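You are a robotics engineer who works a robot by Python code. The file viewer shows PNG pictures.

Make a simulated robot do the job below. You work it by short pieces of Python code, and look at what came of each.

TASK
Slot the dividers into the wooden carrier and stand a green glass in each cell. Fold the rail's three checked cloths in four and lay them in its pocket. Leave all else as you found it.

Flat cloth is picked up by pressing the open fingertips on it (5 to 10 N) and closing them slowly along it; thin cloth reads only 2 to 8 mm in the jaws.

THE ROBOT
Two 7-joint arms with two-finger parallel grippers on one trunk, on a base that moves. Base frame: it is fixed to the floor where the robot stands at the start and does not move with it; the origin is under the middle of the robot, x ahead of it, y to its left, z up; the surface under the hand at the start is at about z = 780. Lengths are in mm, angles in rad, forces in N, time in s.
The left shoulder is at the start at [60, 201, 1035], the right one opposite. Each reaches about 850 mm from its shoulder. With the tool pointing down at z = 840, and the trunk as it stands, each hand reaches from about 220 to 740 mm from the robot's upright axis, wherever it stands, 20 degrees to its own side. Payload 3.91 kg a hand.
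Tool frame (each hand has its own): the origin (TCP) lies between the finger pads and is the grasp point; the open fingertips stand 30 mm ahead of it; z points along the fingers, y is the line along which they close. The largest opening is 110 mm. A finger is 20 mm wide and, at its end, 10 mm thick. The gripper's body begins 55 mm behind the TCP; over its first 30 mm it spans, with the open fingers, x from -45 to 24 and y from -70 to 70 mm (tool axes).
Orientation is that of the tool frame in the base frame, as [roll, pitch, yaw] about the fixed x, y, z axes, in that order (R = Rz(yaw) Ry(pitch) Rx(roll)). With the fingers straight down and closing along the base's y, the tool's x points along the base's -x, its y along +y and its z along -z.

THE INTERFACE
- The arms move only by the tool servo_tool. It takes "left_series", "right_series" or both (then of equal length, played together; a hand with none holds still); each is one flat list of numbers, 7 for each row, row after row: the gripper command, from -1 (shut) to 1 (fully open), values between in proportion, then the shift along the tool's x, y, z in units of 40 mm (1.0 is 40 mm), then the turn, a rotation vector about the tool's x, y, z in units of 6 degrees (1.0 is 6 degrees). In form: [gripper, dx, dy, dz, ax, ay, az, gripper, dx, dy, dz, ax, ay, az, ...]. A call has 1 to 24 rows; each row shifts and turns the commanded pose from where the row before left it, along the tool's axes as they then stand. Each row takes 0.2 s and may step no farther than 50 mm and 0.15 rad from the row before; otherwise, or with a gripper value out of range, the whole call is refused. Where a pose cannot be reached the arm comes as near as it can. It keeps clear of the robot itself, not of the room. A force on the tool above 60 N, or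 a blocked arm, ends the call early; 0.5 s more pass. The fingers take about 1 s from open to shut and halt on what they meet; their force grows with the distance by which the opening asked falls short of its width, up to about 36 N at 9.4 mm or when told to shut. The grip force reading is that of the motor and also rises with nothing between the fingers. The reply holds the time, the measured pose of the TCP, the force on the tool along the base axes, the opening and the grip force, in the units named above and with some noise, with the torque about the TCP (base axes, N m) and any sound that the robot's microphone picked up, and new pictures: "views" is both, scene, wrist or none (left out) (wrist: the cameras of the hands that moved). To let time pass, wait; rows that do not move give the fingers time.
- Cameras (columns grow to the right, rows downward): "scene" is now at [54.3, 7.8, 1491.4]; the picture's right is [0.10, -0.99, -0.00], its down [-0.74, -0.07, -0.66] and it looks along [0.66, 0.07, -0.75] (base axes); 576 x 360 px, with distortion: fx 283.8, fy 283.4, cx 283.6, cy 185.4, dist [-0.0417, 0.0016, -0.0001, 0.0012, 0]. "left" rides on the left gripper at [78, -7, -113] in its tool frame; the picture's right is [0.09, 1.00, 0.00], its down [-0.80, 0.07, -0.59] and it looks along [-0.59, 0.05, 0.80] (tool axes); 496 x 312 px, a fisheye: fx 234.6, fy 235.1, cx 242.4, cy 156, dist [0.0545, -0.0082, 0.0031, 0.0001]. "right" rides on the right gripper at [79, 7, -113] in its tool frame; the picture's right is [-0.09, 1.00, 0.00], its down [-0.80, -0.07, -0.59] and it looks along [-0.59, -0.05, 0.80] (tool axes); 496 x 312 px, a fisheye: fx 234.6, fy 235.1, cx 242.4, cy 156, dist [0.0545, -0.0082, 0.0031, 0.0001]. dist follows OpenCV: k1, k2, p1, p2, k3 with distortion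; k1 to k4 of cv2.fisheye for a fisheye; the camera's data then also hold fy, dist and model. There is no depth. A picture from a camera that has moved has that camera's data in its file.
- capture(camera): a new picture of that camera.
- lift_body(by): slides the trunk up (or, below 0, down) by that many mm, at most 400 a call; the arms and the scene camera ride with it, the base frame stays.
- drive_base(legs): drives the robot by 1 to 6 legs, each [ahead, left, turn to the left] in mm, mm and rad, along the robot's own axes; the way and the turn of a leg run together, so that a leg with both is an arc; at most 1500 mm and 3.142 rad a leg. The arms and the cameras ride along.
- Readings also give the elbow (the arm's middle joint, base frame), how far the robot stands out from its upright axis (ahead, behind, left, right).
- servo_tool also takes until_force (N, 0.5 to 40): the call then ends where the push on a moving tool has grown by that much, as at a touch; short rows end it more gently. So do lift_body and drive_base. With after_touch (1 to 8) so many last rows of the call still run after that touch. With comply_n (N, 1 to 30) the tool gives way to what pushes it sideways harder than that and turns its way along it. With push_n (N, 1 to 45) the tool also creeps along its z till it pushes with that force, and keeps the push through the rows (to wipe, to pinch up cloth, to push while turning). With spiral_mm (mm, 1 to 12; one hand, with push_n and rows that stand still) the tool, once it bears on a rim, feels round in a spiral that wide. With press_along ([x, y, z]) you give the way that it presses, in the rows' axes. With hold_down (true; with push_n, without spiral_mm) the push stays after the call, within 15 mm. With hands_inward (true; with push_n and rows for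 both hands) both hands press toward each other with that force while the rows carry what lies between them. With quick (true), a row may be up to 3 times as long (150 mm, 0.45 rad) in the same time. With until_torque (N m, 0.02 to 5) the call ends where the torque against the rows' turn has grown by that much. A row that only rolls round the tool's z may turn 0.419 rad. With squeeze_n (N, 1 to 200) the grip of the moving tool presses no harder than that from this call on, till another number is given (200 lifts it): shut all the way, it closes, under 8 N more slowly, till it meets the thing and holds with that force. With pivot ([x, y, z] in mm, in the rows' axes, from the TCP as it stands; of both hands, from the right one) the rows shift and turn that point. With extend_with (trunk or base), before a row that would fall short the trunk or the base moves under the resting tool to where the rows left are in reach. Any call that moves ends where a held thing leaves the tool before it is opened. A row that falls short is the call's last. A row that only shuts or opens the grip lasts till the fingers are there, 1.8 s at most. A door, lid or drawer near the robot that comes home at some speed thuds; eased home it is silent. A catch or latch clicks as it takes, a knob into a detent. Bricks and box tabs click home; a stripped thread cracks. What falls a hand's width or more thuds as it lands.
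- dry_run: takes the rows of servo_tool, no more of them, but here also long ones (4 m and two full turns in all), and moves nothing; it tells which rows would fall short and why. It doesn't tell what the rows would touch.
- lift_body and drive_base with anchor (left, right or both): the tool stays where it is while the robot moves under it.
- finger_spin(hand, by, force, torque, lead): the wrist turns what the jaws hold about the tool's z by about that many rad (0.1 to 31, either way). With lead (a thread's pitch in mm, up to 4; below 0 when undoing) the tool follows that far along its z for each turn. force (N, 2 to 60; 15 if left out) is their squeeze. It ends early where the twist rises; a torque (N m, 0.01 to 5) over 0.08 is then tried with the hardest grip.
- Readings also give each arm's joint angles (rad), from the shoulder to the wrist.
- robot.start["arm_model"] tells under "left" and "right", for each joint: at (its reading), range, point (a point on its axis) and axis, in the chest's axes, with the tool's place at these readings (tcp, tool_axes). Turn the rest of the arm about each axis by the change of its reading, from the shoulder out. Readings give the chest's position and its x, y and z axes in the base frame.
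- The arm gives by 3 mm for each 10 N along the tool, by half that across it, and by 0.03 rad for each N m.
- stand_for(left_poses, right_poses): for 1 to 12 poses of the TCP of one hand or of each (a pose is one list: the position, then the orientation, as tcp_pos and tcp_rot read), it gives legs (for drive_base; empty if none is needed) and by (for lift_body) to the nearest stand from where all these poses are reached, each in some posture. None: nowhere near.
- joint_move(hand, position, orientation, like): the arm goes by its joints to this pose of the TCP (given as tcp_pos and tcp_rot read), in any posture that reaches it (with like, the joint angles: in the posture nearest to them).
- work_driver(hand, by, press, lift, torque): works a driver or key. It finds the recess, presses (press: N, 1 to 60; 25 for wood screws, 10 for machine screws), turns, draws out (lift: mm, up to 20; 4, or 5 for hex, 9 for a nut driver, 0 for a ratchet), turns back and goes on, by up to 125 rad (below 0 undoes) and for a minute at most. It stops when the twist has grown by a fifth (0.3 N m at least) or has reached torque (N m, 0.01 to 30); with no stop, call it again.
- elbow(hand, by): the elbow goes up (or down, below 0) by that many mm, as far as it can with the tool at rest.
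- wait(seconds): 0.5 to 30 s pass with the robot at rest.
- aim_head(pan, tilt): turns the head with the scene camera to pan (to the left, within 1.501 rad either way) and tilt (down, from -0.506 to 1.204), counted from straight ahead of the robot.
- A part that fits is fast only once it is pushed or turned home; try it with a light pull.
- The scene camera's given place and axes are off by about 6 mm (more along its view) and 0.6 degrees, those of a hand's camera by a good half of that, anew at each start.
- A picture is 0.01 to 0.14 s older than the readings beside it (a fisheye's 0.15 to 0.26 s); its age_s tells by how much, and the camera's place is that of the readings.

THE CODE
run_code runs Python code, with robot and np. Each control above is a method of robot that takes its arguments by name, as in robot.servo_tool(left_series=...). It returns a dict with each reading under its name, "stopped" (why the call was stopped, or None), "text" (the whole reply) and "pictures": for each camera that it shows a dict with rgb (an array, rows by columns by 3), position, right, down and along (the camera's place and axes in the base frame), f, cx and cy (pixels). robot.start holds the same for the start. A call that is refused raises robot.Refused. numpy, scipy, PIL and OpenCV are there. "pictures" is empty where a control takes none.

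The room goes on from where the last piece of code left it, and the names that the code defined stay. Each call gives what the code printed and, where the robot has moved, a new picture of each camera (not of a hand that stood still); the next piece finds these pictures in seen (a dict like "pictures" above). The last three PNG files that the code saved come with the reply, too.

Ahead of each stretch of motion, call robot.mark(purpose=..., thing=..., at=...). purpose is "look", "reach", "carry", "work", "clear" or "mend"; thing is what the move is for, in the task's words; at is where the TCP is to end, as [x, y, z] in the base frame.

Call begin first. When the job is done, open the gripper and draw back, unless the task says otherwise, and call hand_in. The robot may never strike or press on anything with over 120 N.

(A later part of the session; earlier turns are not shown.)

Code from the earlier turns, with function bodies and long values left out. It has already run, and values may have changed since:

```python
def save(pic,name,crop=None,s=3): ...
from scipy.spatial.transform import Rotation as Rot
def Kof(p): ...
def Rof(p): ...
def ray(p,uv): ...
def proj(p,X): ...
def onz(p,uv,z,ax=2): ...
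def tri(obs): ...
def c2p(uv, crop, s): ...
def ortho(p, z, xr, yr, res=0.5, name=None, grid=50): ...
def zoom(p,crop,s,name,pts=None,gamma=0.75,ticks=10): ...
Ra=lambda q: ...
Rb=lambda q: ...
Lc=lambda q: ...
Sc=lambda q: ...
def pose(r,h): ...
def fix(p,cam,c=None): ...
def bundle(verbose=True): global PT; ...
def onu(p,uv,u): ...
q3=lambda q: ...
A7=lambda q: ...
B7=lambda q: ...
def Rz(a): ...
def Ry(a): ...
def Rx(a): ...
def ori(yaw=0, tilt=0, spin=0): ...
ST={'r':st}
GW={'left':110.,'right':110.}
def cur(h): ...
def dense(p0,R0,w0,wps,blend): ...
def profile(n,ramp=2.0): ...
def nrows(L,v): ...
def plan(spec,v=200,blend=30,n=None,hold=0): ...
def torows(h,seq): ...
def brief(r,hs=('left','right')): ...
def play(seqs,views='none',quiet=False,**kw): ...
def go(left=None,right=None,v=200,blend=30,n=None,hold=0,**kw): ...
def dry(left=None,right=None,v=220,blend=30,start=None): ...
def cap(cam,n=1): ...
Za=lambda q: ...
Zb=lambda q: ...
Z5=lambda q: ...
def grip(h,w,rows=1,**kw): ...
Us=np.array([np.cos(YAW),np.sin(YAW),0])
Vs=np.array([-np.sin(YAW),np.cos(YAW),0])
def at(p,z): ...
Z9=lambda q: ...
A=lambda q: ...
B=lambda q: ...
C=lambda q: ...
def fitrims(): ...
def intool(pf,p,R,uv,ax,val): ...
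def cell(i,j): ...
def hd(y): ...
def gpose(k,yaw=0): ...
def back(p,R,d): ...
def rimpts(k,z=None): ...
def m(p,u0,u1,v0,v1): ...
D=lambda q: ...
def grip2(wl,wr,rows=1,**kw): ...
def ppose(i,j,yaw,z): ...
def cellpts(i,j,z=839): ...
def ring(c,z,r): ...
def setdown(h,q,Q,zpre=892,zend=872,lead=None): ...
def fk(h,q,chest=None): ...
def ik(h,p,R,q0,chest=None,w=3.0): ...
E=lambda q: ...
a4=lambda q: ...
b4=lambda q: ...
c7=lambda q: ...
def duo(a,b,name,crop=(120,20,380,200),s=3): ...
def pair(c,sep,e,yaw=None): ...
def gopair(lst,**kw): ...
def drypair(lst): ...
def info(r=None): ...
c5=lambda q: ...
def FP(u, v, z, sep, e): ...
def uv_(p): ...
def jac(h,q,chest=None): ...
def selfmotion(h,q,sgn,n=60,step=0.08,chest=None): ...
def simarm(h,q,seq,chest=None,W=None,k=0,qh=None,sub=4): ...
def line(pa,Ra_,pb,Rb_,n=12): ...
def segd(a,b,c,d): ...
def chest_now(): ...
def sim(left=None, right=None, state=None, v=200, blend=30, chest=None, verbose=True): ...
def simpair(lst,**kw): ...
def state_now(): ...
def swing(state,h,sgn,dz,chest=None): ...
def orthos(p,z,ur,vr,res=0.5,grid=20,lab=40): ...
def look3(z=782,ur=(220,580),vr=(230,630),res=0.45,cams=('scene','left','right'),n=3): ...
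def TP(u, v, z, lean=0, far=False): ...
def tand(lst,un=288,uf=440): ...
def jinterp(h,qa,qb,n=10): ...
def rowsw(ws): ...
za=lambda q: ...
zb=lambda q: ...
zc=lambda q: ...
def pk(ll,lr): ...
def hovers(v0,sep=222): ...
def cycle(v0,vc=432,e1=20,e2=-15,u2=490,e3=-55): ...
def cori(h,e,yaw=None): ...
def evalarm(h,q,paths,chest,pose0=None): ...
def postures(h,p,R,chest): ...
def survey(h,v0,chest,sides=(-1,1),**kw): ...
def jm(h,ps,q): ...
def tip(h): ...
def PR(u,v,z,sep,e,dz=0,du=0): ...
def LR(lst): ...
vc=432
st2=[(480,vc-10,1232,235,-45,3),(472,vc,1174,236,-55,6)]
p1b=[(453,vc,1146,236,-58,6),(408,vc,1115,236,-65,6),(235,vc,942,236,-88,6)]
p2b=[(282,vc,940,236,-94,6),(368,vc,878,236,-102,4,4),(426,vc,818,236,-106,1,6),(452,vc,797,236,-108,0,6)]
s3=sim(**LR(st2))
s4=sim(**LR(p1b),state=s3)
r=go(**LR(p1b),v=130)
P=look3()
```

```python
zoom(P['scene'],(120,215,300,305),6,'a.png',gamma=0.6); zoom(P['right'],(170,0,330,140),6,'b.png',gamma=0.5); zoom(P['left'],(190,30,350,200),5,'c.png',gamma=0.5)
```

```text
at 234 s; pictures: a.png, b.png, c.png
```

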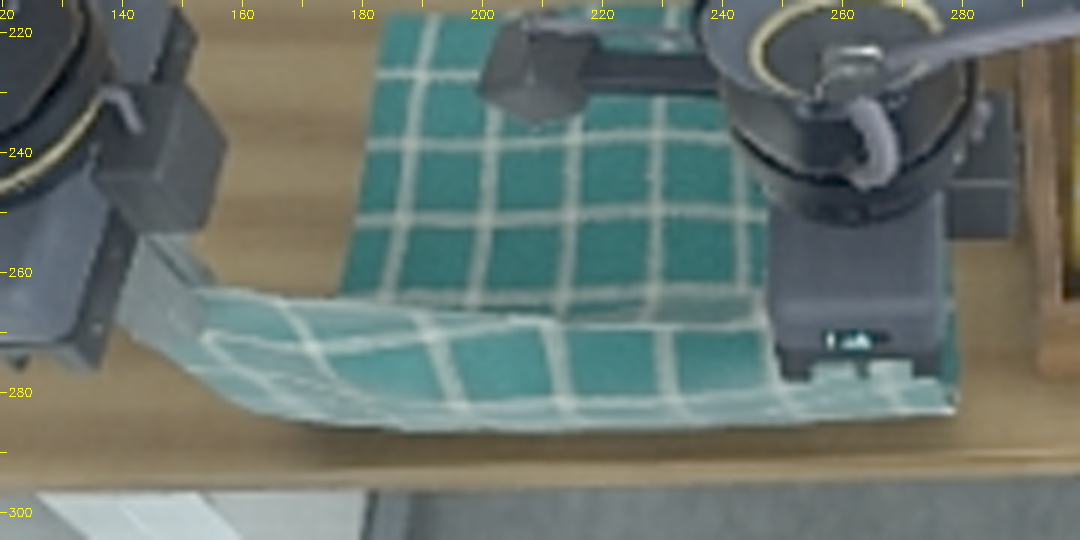

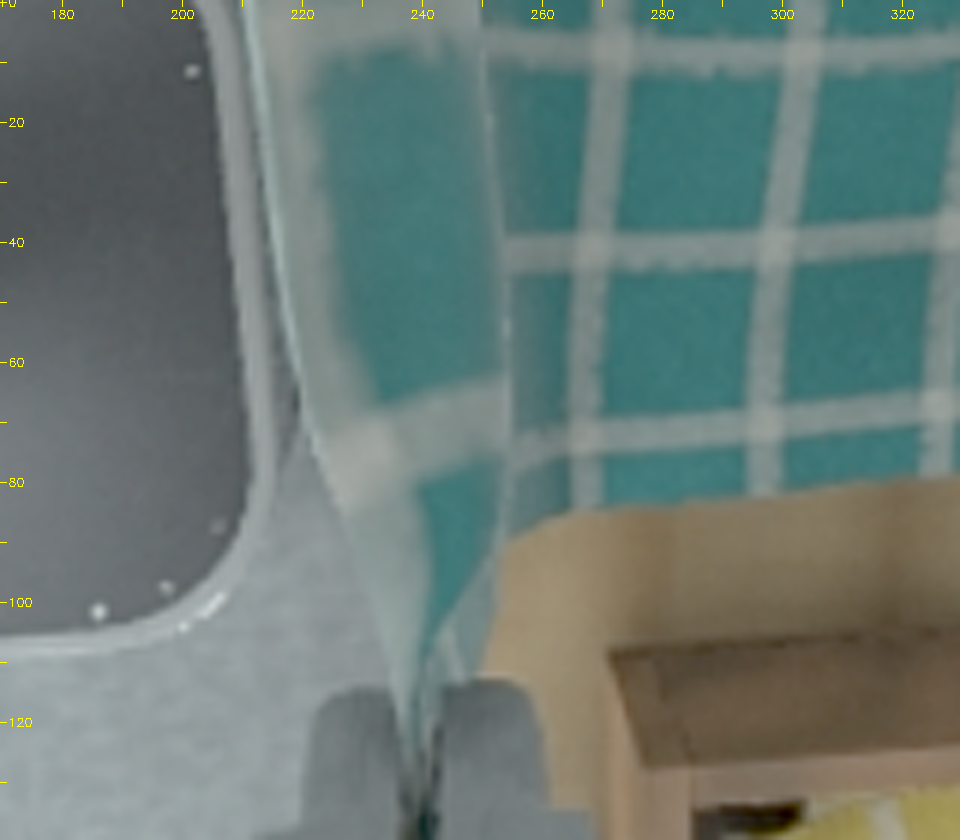

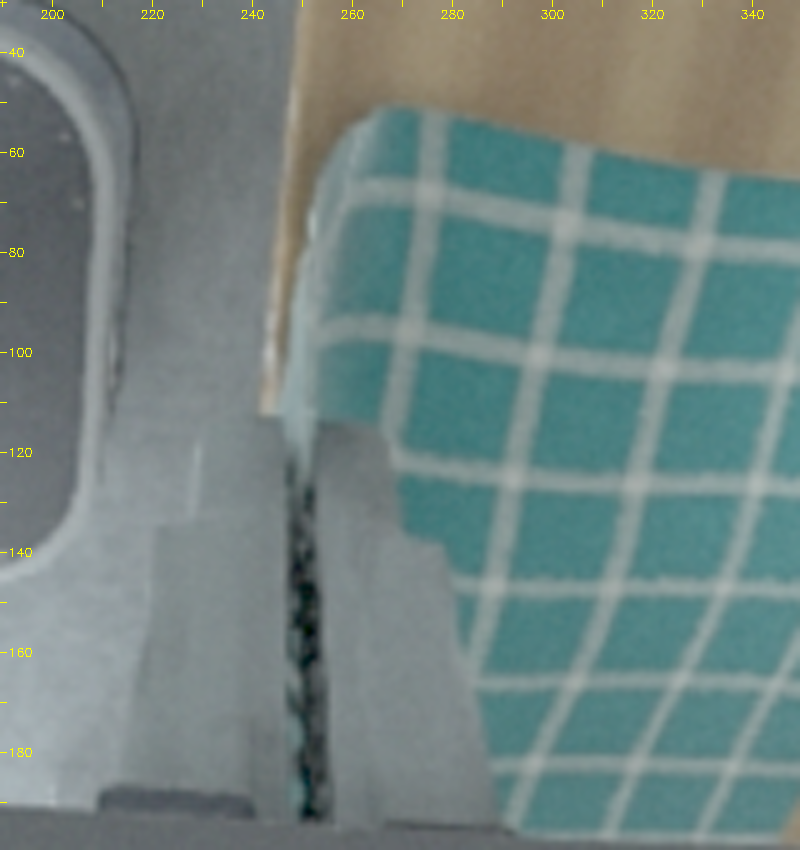

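```python
vc=428.5
p2b=[(276,vc+2,940,236,-95,6),(356,vc,880,236,-103,4,4),(412,vc,822,236,-108,1,6),(434,vc,797,236,-110,0,6)]
s5=sim(**LR(p2b)); dry(**LR(p2b))
```

```text
l q [-0.2, 1.09, -0.71, 1.18, 0.23, 1.28, -1.84] minmargin 0.51 j4 E [261.0, 477.0, 1200.0] Ey[474,591] Ezmin 1200 Exmax 261 W [500.0, 564.0, 1018.0] dqmax 0.27 err 2
  r q [-0.03, 1.56, 1.1, 0.89, 1.93, -1.72, -0.69] minmargin 0.29 j6 E [303.0, 83.0, 1042.0] Ey[11,83] Ezmin 1042 Exmax 303 W [496.0, 328.0, 1019.0] dqmax 0.16 err 2
  arms apart 226, rows 9
every row is in reach
at 234 s; pictures: scene
```

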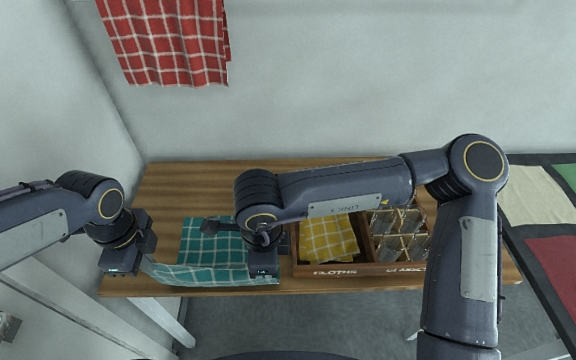

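```python
robot.mark(purpose='work',thing='teal checked cloth',at=[float(x) for x in PR(*p2b[-1])[0][0]])
r=go(**LR(p2b),v=120); info()
P=look3()
```

```text
left pos [431.6 560.7 826. ] rot [-2.8, 0.002, 1.602] F [0.1, 0.0, 0.3] T [0.0, -0.06, -0.01] w 2.0 gf 35.7
right pos [426.8 325.1 825.6] rot [-2.796, 0.002, 1.602] F [0.0, 0.1, -0.3] T [0.02, -0.02, 0.01] w 2.2 gf 36.3
t 237.4 stopped None ["left joints allow a turn about the tool's z of: [1.571, -5.236]", "right joints allow a turn about the tool's z of: [3.84, -2.269]", 'stops so far: 1']
J [-0.202, 1.082, -0.707, 1.199, 0.223, 1.271, -1.838] [-0.026, 1.545, 1.091, 0.909, 1.941, -1.709, -0.681] E [260.0, 477.0, 1204.0] [303.0, 81.0, 1046.0] base [-93.4, 279.1, -0.004] out [650.0, 290.0, 390.0, 290.0] chest [-90.6, 279.3, 1034.3]
at 237 s; pictures: scene, right, left, a.png, b.png, c.png
```

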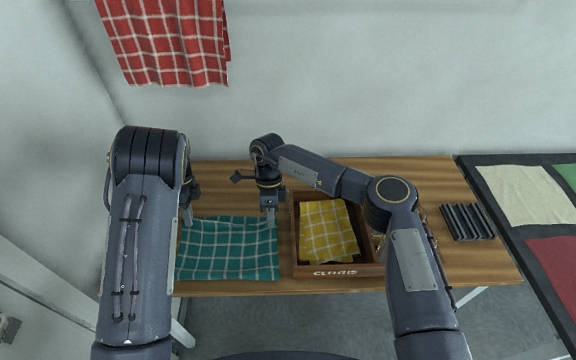

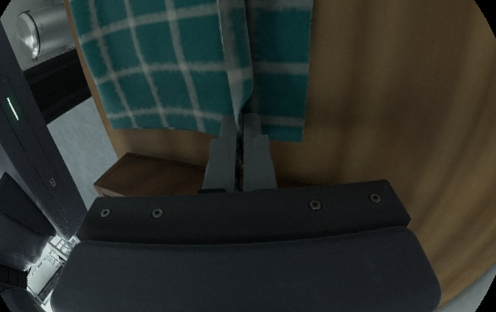

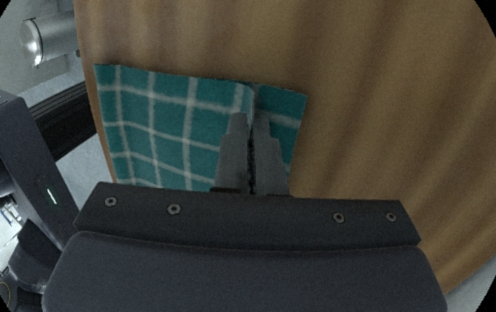

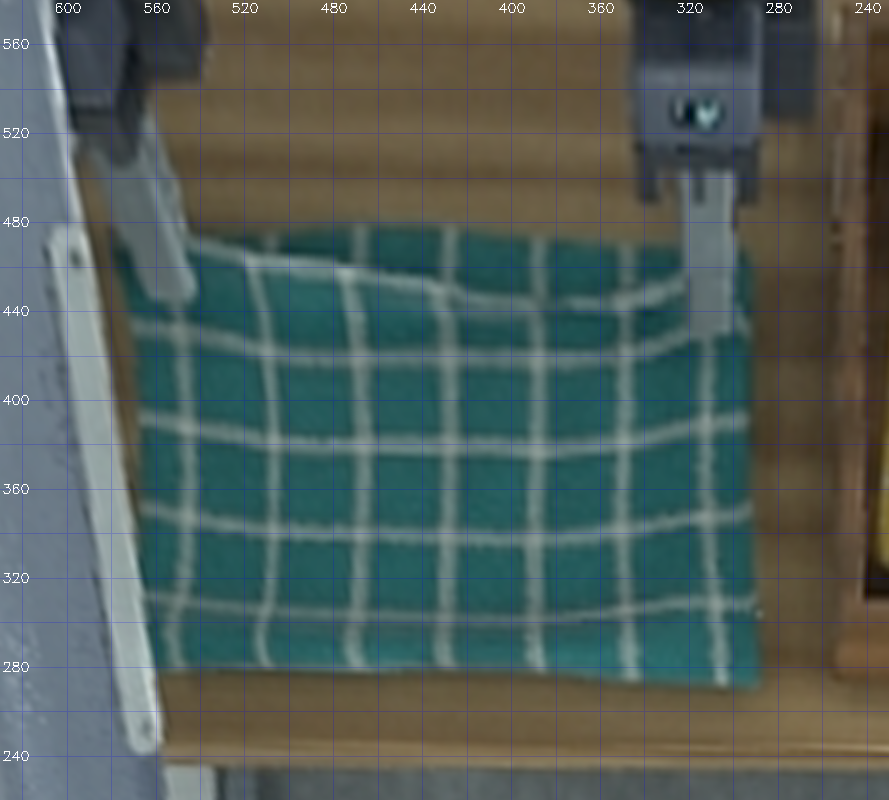

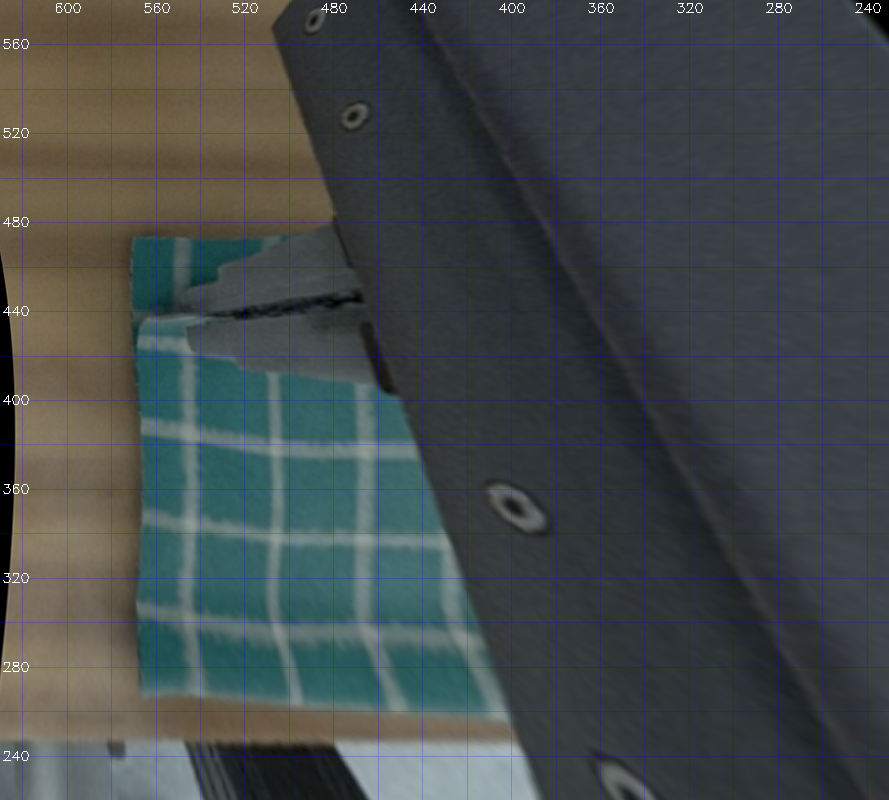

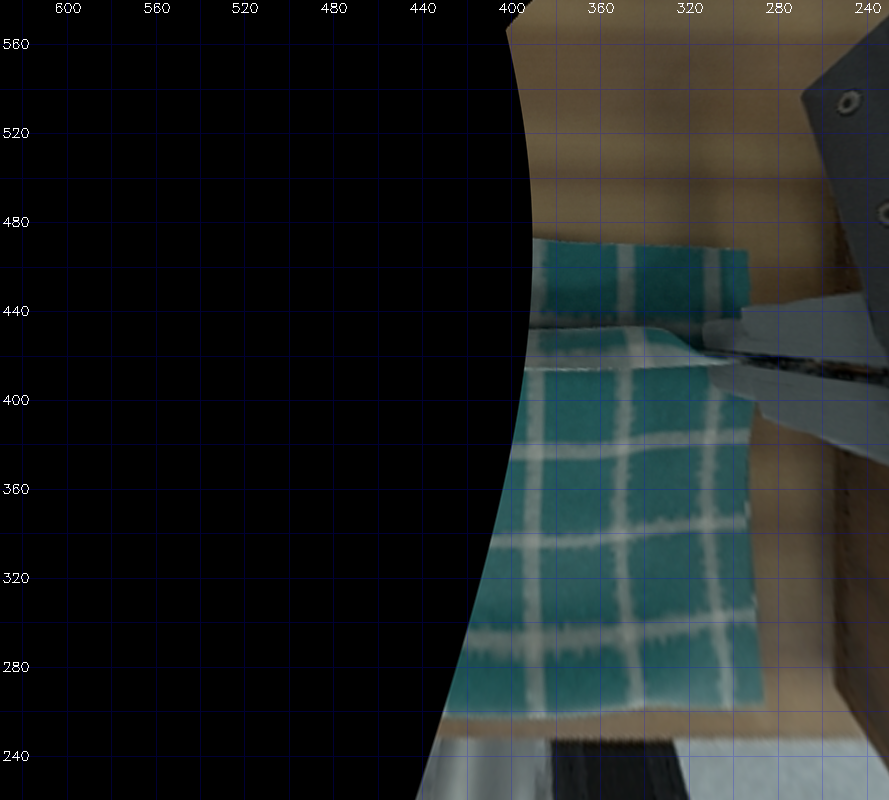

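```python
def LRw(lst):
    d=LR([a[:-1] for a in lst]); return {h:[p+(a[-1],) for p,a in zip(d[h],lst)] for h in d}
rel=[(440,vc,796,236,-108,0,5,22),(484,vc,797,236,-100,0,0,22),(488,vc,850,236,-94,0,0,22)]
sim(**LRw(rel)); dry(**LRw(rel))
robot.mark(purpose='clear',thing='teal checked cloth',at=[float(x) for x in PR(*rel[-1][:-1])[0][0]])
r=grip2(22,22)
r=go(**LRw(rel),v=90,blend=10); info()
P=look3()
```

```text
l q [-0.27, 0.94, -0.73, 1.26, 0.24, 1.09, -1.84] minmargin 0.77 j6 E [231.0, 480.0, 1247.0] Ey[478,479] Ezmin 1204 Exmax 260 W [484.0, 564.0, 1086.0] dqmax 0.07 err 2
  r q [-0.07, 1.43, 1.09, 0.91, 1.83, -1.61, -0.69] minmargin 0.32 j6 E [301.0, 81.0, 1088.0] Ey[81,92] Ezmin 1047 Exmax 304 W [492.0, 328.0, 1085.0] dqmax 0.07 err 2
  arms apart 227, rows 5
every row is in reach
left pos [431.7 561.1 826.2] rot [-2.798, 0.003, 1.602] F [0.1, -0.1, 0.2] T [0.02, -0.01, -0.01] w 21.8 gf 0.0
right pos [427.1 325.1 825.1] rot [-2.796, 0.003, 1.602] F [-0.1, -0.1, -0.1] T [0.03, 0.0, -0.02] w 22.4 gf 0.2
t 238.1 stopped None ["left joints allow a turn about the tool's z of: [1.571, -5.236]", "right joints allow a turn about the tool's z of: [3.84, -2.269]", 'stops so far: 1']
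left pos [471.7 562.6 879.9] rot [-3.072, -0.003, 1.611] F [0.2, 0.2, 0.0] T [-0.03, 0.02, 0.01] w 21.8 gf 0.0
right pos [479.6 326.8 880. ] rot [-3.068, 0.0, 1.604] F [0.2, -0.2, -0.2] T [0.04, 0.02, -0.02] w 22.4 gf 0.0
t 240.2 stopped None ["left joints allow a turn about the tool's z of: [1.571, -5.236]", "right joints allow a turn about the tool's z of: [3.84, -2.269]", 'stops so far: 1']
J [-0.278, 0.939, -0.737, 1.264, 0.243, 1.091, -1.84] [-0.07, 1.424, 1.079, 0.908, 1.836, -1.606, -0.696] E [230.0, 477.0, 1248.0] [299.0, 81.0, 1089.0] base [-93.4, 279.1, -0.004] out [640.0, 290.0, 390.0, 290.0] chest [-90.5, 279.3, 1034.7]
at 240 s; pictures: scene, right, left, a.png, b.png, c.png
```

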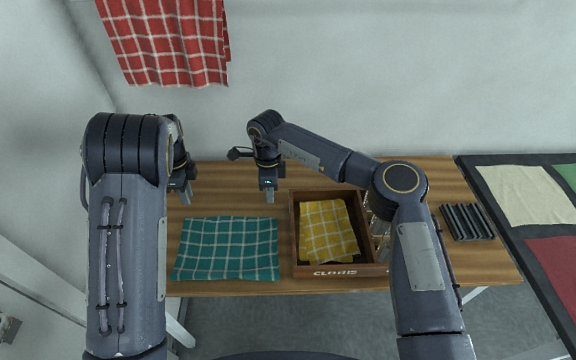

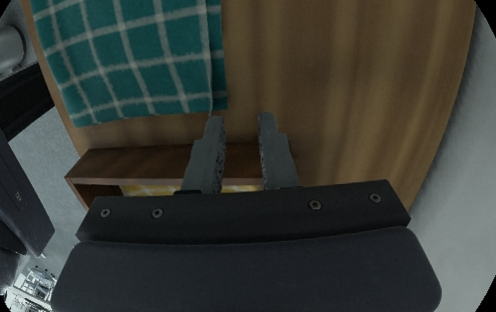

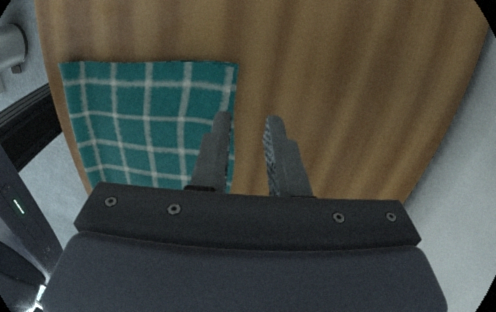

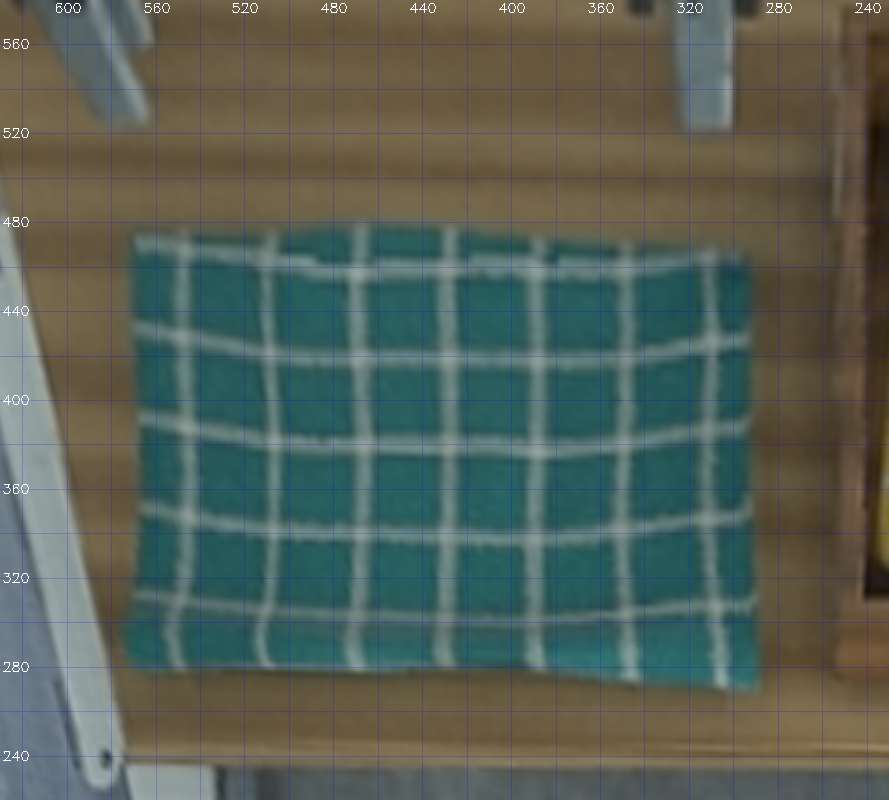

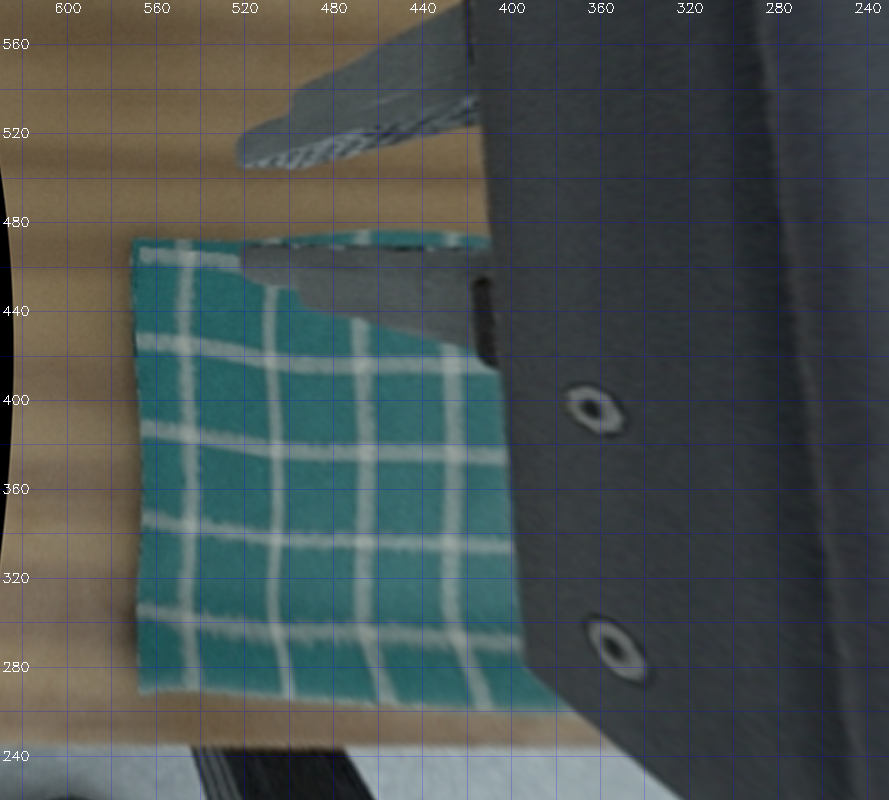

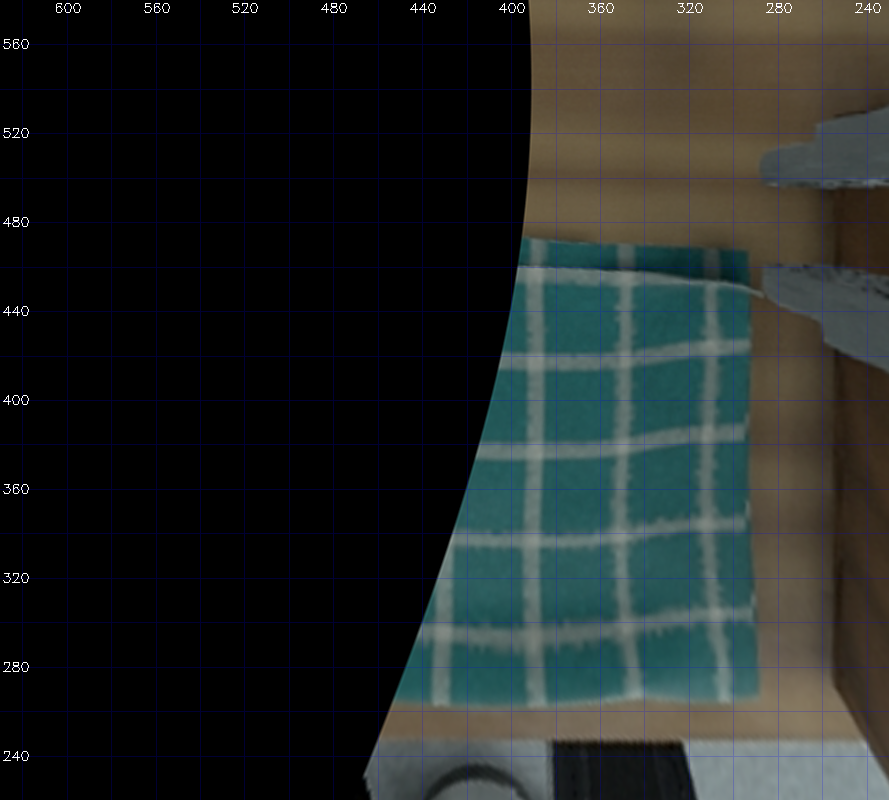

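```python
UN,UF,VC=300,463,427
def mid(a,b,f,p): 
    R=Rot.from_matrix(a).inv()*Rot.from_matrix(b); return (np.array(p,float),(Rot.from_matrix(a)*Rot.from_rotvec(f*R.as_rotvec())).as_matrix())
Rl=cur('left')[1]; Rr=cur('right')[1]
def UV(u,v,z): return u*Us+v*Vs+np.array([0,0,z],float)
tl=TP(UN,VC,787); tr=TP(UF,VC,787,0,True)
Lw=[mid(Rl,tl[1],0.45,UV(345,520,885))+(50,),TP(UN,VC,835)+(50,),tl+(50,)]
Rw=[mid(Rr,tr[1],0.55,UV(485,340,885))+(50,),TP(UF,VC,835,0,True)+(50,),tr+(50,)]
s=sim(left=Lw,right=Rw); dry(left=Lw,right=Rw)
du=400.5-(272+476)/2; print(du)
lift=tand([(0,VC,965,4,-2,0)],UN,UF); s1=sim(**lift,state=s)
inn=tand([(du-5,335,930,8,-3,0),(du,235,905,8,-3,0),(du,150,868,8,0,0),(du,112,830,8,2,0),(du,100,820,8,2,0)],UN,UF); s2=sim(**inn,state=s1)
# hand-to-hand clearance with boxes
def handpts(p,R,h):
    xs=np.array([[x,y,z] for x in(-45,-10,24) for y in(-70,-35,0,35,70) for z in(-55,-85,-120)]+[[x,y,z] for x in (60,80,100) for y in (-25,0,25) for z in (-100,-130,-150)]+[[0,y,z] for y in(-35,35) for z in(30,0,-30)])
    return p+xs@R.T
sq=plan(dict(left=Lw,right=Rw),200,30)
from scipy.spatial.distance import cdist
print([int(cdist(handpts(a[0],a[1],'left'),handpts(b[0],b[1],'right')).min()) for a,b in zip(sq['left'],sq['right'])])
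```

```text
l q [-0.88, 0.97, -0.98, 2.12, 0.84, 0.56, -0.56] minmargin 0.53 j4 E [146.0, 343.0, 1287.0] Ey[339,475] Ezmin 1254 Exmax 225 W [284.0, 437.0, 1024.0] dqmax 0.12 err 2
  r q [-0.32, 1.58, 0.94, 0.77, 1.85, -1.43, 1.0] minmargin 0.40 j6 E [289.0, 177.0, 1066.0] Ey[83,177] Ezmin 1066 Exmax 300 W [447.0, 443.0, 1024.0] dqmax 0.14 err 2
  arms apart 137, rows 16
every row is in reach
26.5
  l q [-1.32, 0.71, -1.49, 1.98, 0.48, 1.1, -0.31] minmargin 0.53 j4 E [22.0, 369.0, 1349.0] Ey[343,369] Ezmin 1294 Exmax 135 W [283.0, 453.0, 1201.0] dqmax 0.10 err 2
  r q [-0.44, 1.36, 1.03, 0.6, 1.95, -1.71, 0.91] minmargin 0.29 j6 E [267.0, 186.0, 1148.0] Ey[173,185] Ezmin 1073 Exmax 288 W [447.0, 434.0, 1201.0] dqmax 0.06 err 2
  arms apart 138, rows 7
  l q [-1.28, 1.34, -0.92, 1.45, 0.95, 1.0, 0.2] minmargin 0.68 j4 E [61.0, 210.0, 1215.0] Ey[210,363] Ezmin 1214 Exmax 61 W [320.0, 144.0, 1054.0] dqmax 0.09 err 2
  r q [0.4, 1.19, 0.98, 1.29, 1.84, -1.42, 0.7] minmargin 0.31 j6 E [256.0, -80.0, 1112.0] Ey[-80,168] Ezmin 1111 Exmax 287 W [484.0, 125.0, 1056.0] dqmax 0.12 err 2
  arms apart 125, rows 11
[88, 81, 83, 93, 108, 111, 112, 93, 71, 58, 49, 51, 63, 72, 73, 73]
at 240 s; pictures: scene
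```

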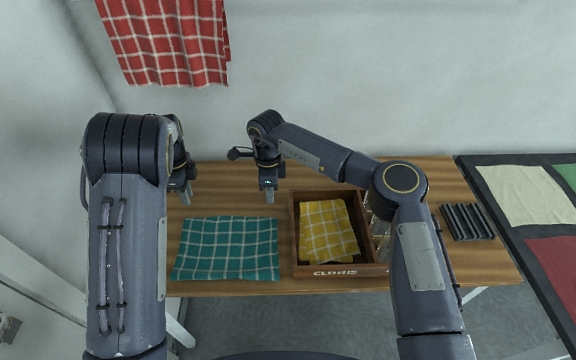

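```python
robot.mark(purpose='reach',thing='teal checked cloth',at=[float(x) for x in tl[0]])
r=go(left=Lw,right=Rw,v=200,blend=25); info()
P=look3(ur=(240,520),vr=(330,530),res=0.3)
```

```text
left pos [285.3 438.4 817.4] rot [-3.138, -0.003, -3.11] F [0.3, 0.1, 0.2] T [-0.02, 0.05, 0.0] w 49.8 gf 0.0
right pos [447.9 442.5 817.4] rot [-3.136, 0.0, 0.038] F [0.1, -0.1, 0.1] T [0.01, 0.03, -0.02] w 50.4 gf 0.1
t 244.5 stopped None ["left joints allow a turn about the tool's z of: [4.014, -3.84]", "right joints allow a turn about the tool's z of: [2.094, -4.014]", 'stops so far: 1']
J [-0.876, 0.972, -0.979, 2.117, 0.838, 0.571, -0.576] [-0.309, 1.59, 0.962, 0.771, 1.833, -1.438, 0.998] E [146.0, 343.0, 1287.0] [288.0, 175.0, 1063.0] base [-93.4, 279.1, -0.004] out [640.0, 290.0, 300.0, 290.0] chest [-91.1, 279.2, 1033.8]
at 245 s; pictures: scene, right, left, a.png, b.png, c.png
```

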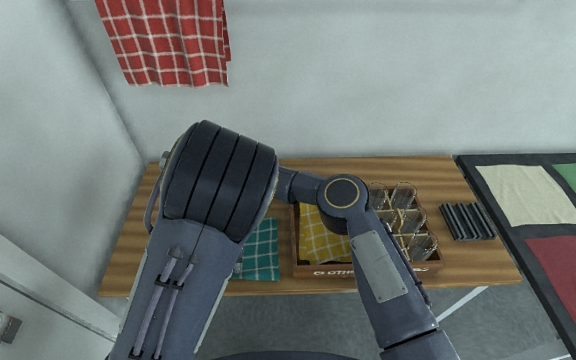

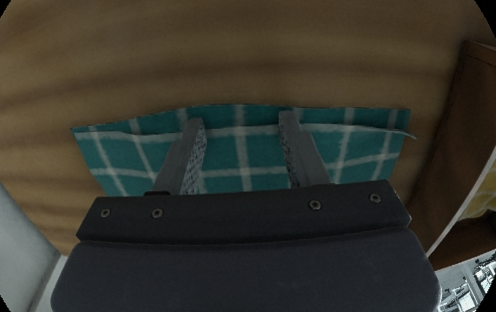

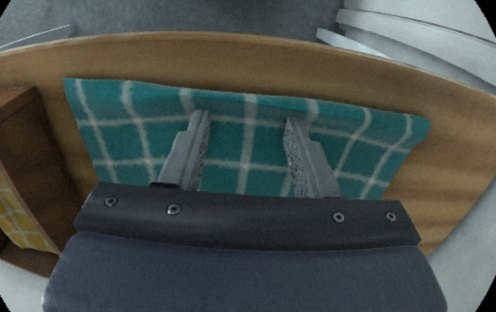

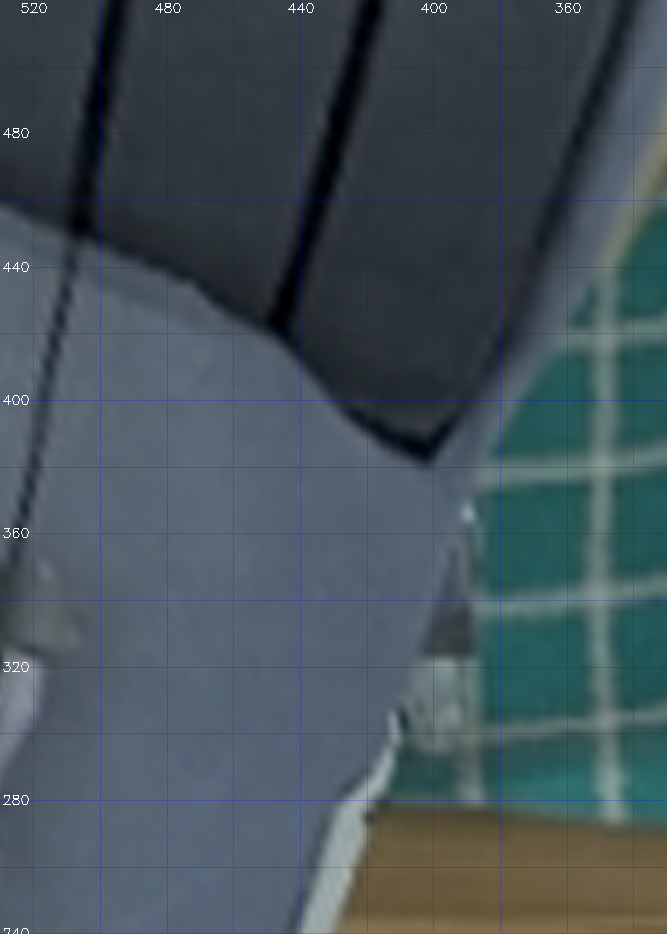

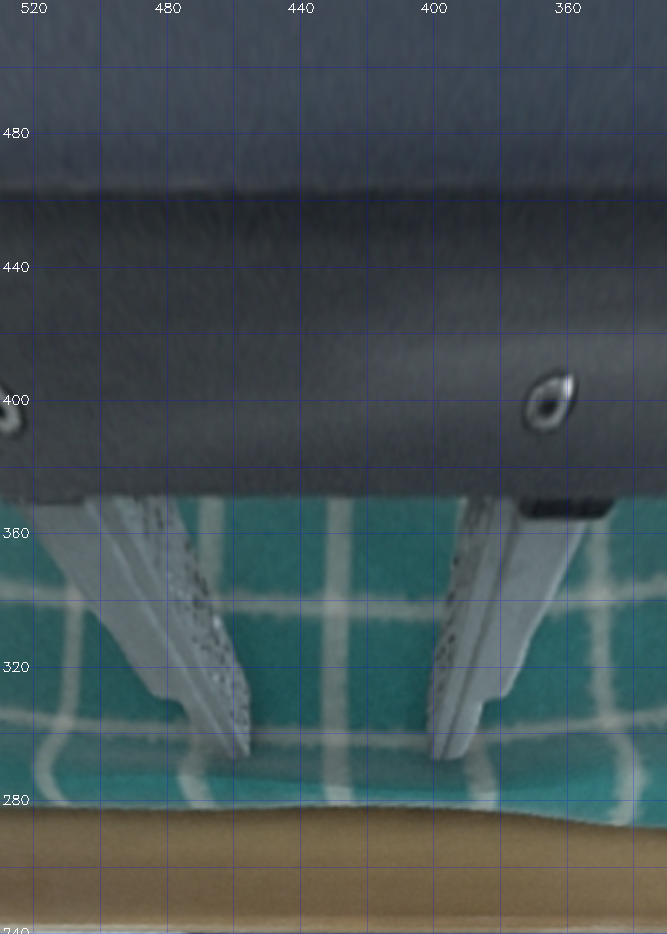

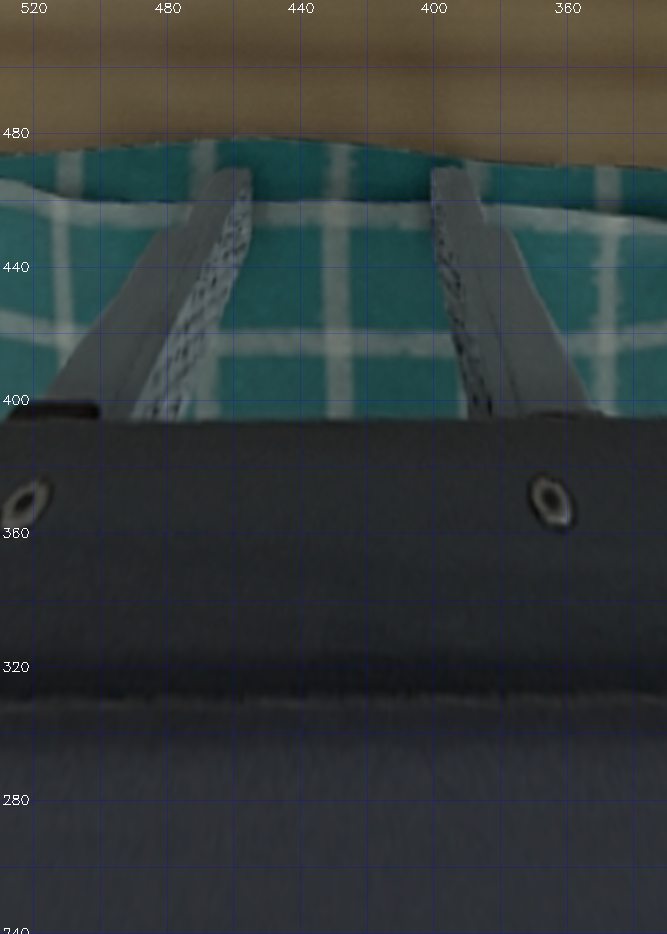

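```python
robot.mark(purpose='work',thing='teal checked cloth',at=[float(x) for x in tl[0]-[0,0,4]])
ws=[50]*5+[41,32,23,14,0,0]
r=robot.servo_tool(left_series=rowsw(ws),right_series=rowsw(ws),push_n=7); ST['r']=r; GW['left']=GW['right']=0; brief(r)
P={c:fix(cap(c,2),c) for c in('left','right')}
duo(P['left'],P['right'],'a.png',crop=(120,50,370,200),s=3)
```

```text
left pos [285.6 438.5 812.1] rot [-3.138, -0.002, -3.11] F [0.2, -0.1, 8.5] T [0.03, -0.01, 0.01] w 9.5 gf 34.3
right pos [448.3 442.9 813.2] rot [-3.14, 0.003, 0.035] F [0.0, 0.6, 5.3] T [0.01, 0.04, -0.03] w 9.0 gf 29.8
t 248.7 stopped None ["left joints allow a turn about the tool's z of: [4.189, -3.84]", "right joints allow a turn about the tool's z of: [2.094, -4.014]", 'stops so far: 1']
at 249 s; pictures: scene, right, left, a.png
```

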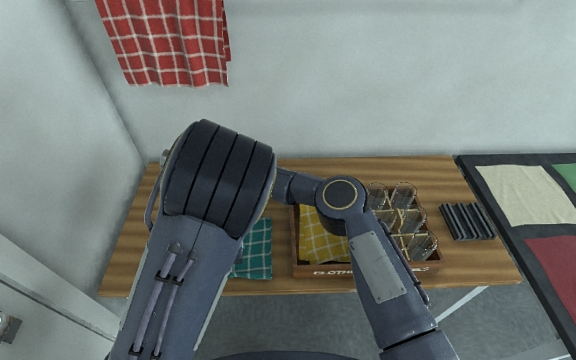

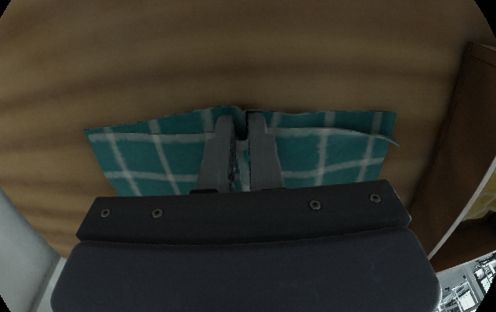

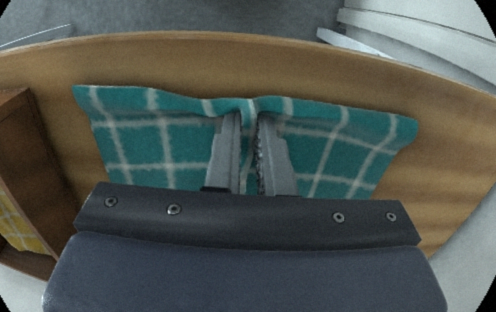

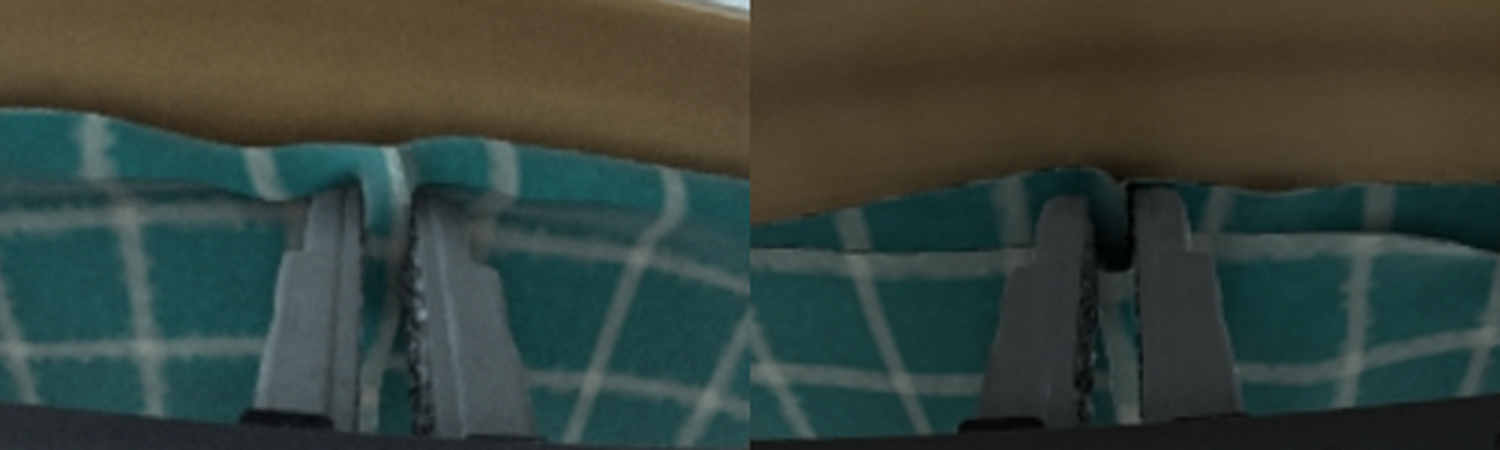

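```python
robot.mark(purpose='carry',thing='teal checked cloth',at=[float(x) for x in TP(UN,VC,965)[0]])
r=go(**tand([(0,VC,835,0,0,0)],UN,UF),v=90)
P={c:fix(cap(c,2),c) for c in('left','right')}
duo(P['left'],P['right'],'a.png',crop=(80,40,410,200),s=3)
```

```text
left pos [284.9 436.1 862.6] rot [3.138, -0.002, -3.11] F [0.7, 0.1, 0.0] T [-0.02, 0.01, 0.01] w 9.5 gf 33.3
right pos [447.5 442.4 861.8] rot [3.142, -0.003, 0.035] F [-0.3, 0.0, -0.1] T [0.01, 0.04, -0.03] w 8.7 gf 29.0
t 250.2 stopped None ["left joints allow a turn about the tool's z of: [4.014, -3.84]", "right joints allow a turn about the tool's z of: [2.094, -4.014]", 'stops so far: 1']
at 250 s; pictures: scene, right, left, a.png
```

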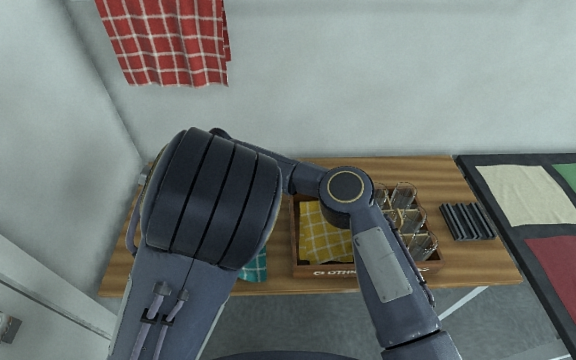

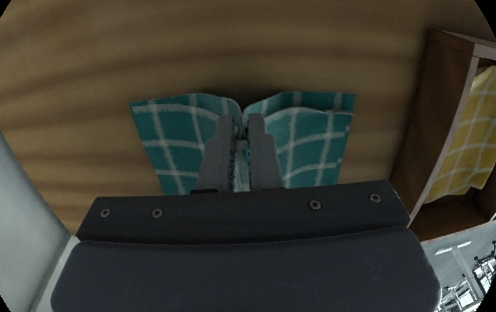

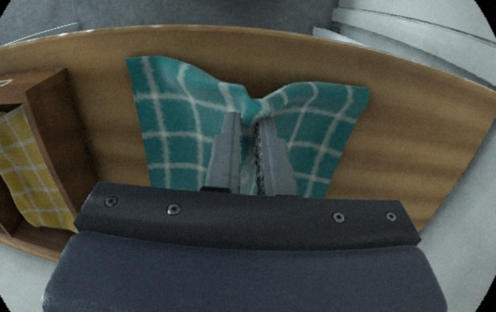

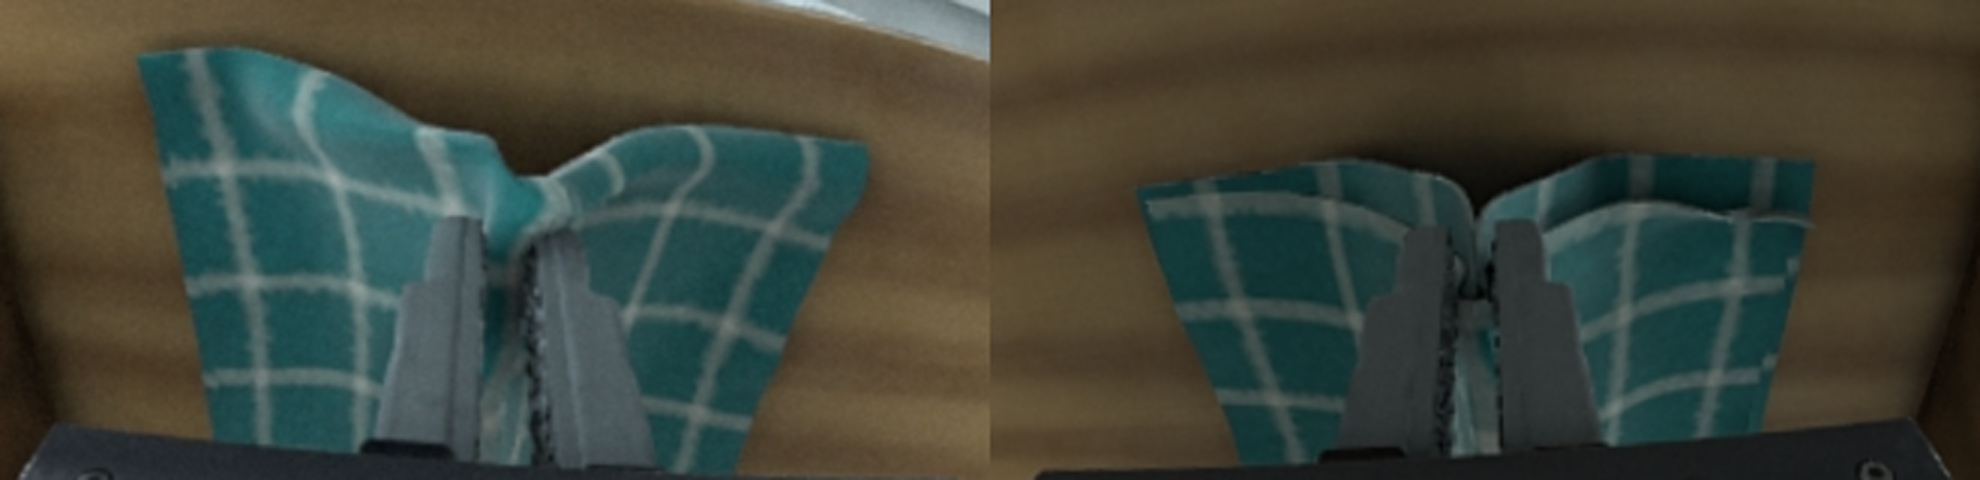

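```python
lift=tand([(6,VC-15,960,5,-2,0)],UN,UF); dry(**lift)
r=go(**lift,v=130); info()
P={c:fix(cap(c,2),c) for c in('left','right')}
duo(P['left'],P['right'],'a.png',crop=(80,0,410,200),s=3)
```

```text
every row is in reach
left pos [291.4 425.6 990. ] rot [-3.056, -0.002, -3.103] F [0.9, 0.0, -0.2] T [0.01, 0.0, -0.01] w 9.5 gf 34.0
right pos [454.4 426.5 990.7] rot [-3.108, -0.002, 0.035] F [-0.6, 0.0, -0.3] T [0.01, 0.03, -0.03] w 8.7 gf 28.6
t 252.4 stopped None ["left joints allow a turn about the tool's z of: [3.316, -3.665]", "right joints allow a turn about the tool's z of: [2.094, -3.84]", 'stops so far: 1']
J [-1.299, 0.717, -1.436, 1.965, 0.51, 1.084, -0.291] [-0.396, 1.354, 1.049, 0.648, 1.934, -1.705, 0.909] E [27.0, 366.0, 1347.0] [271.0, 170.0, 1146.0] base [-93.4, 279.1, -0.004] out [650.0, 290.0, 290.0, 290.0] chest [-91.4, 279.2, 1034.3]
at 253 s; pictures: scene, right, left, a.png
```

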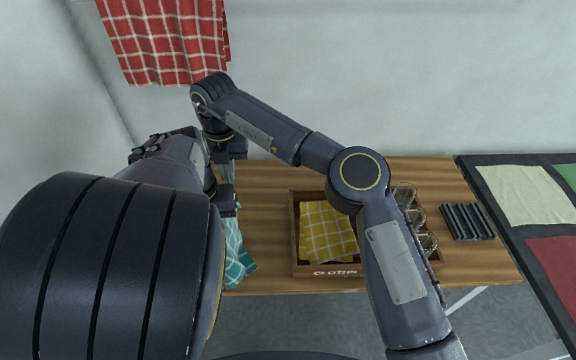

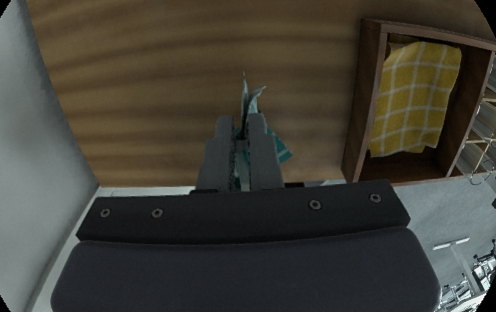

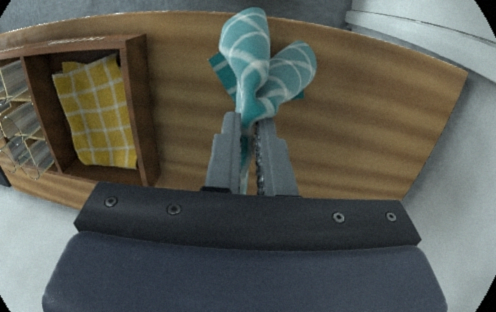

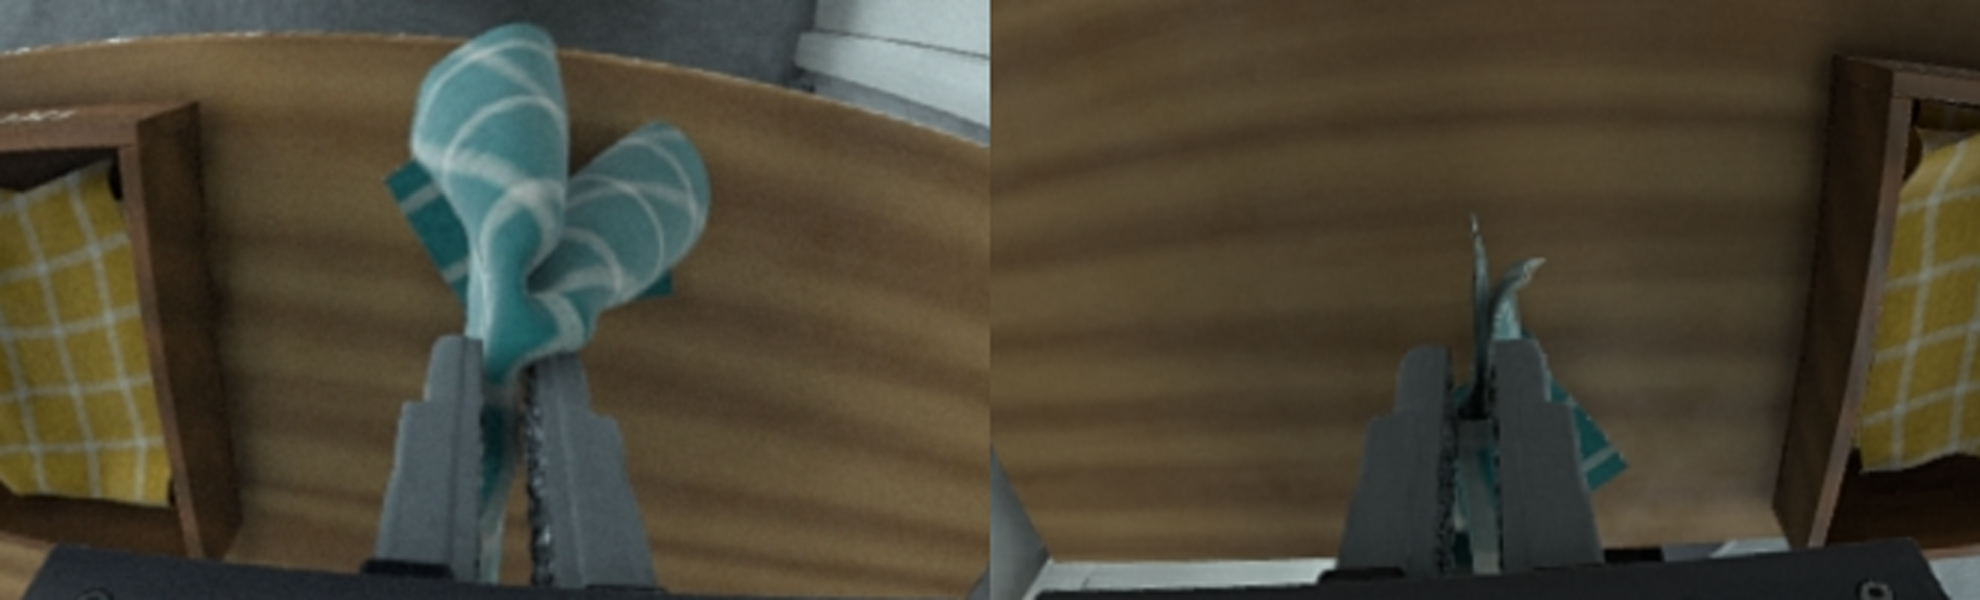

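```python
for z in (835,850,870):
    print(z,[np.round(uv_(onz(P['left'],a,z)))[:2].tolist() for a in [(255,8),(299,41),(209,60)]],[np.round(uv_(onz(P['right'],a,z)))[:2].tolist() for a in [(244,72),(265,86),(292,155)]])
zoom(fix(cap('scene',2),'scene'),(190,170,400,310),5,'a.png')
```

```text
835 [[233.0, 404.0], [261.0, 455.0], [295.0, 358.0]] [[471.0, 413.0], [452.0, 390.0], [348.0, 356.0]]
850 [[232.0, 405.0], [259.0, 453.0], [291.0, 361.0]] [[475.0, 413.0], [457.0, 391.0], [359.0, 358.0]]
870 [[232.0, 406.0], [257.0, 450.0], [286.0, 366.0]] [[481.0, 412.0], [464.0, 391.0], [374.0, 361.0]]
at 254 s; pictures: a.png
```

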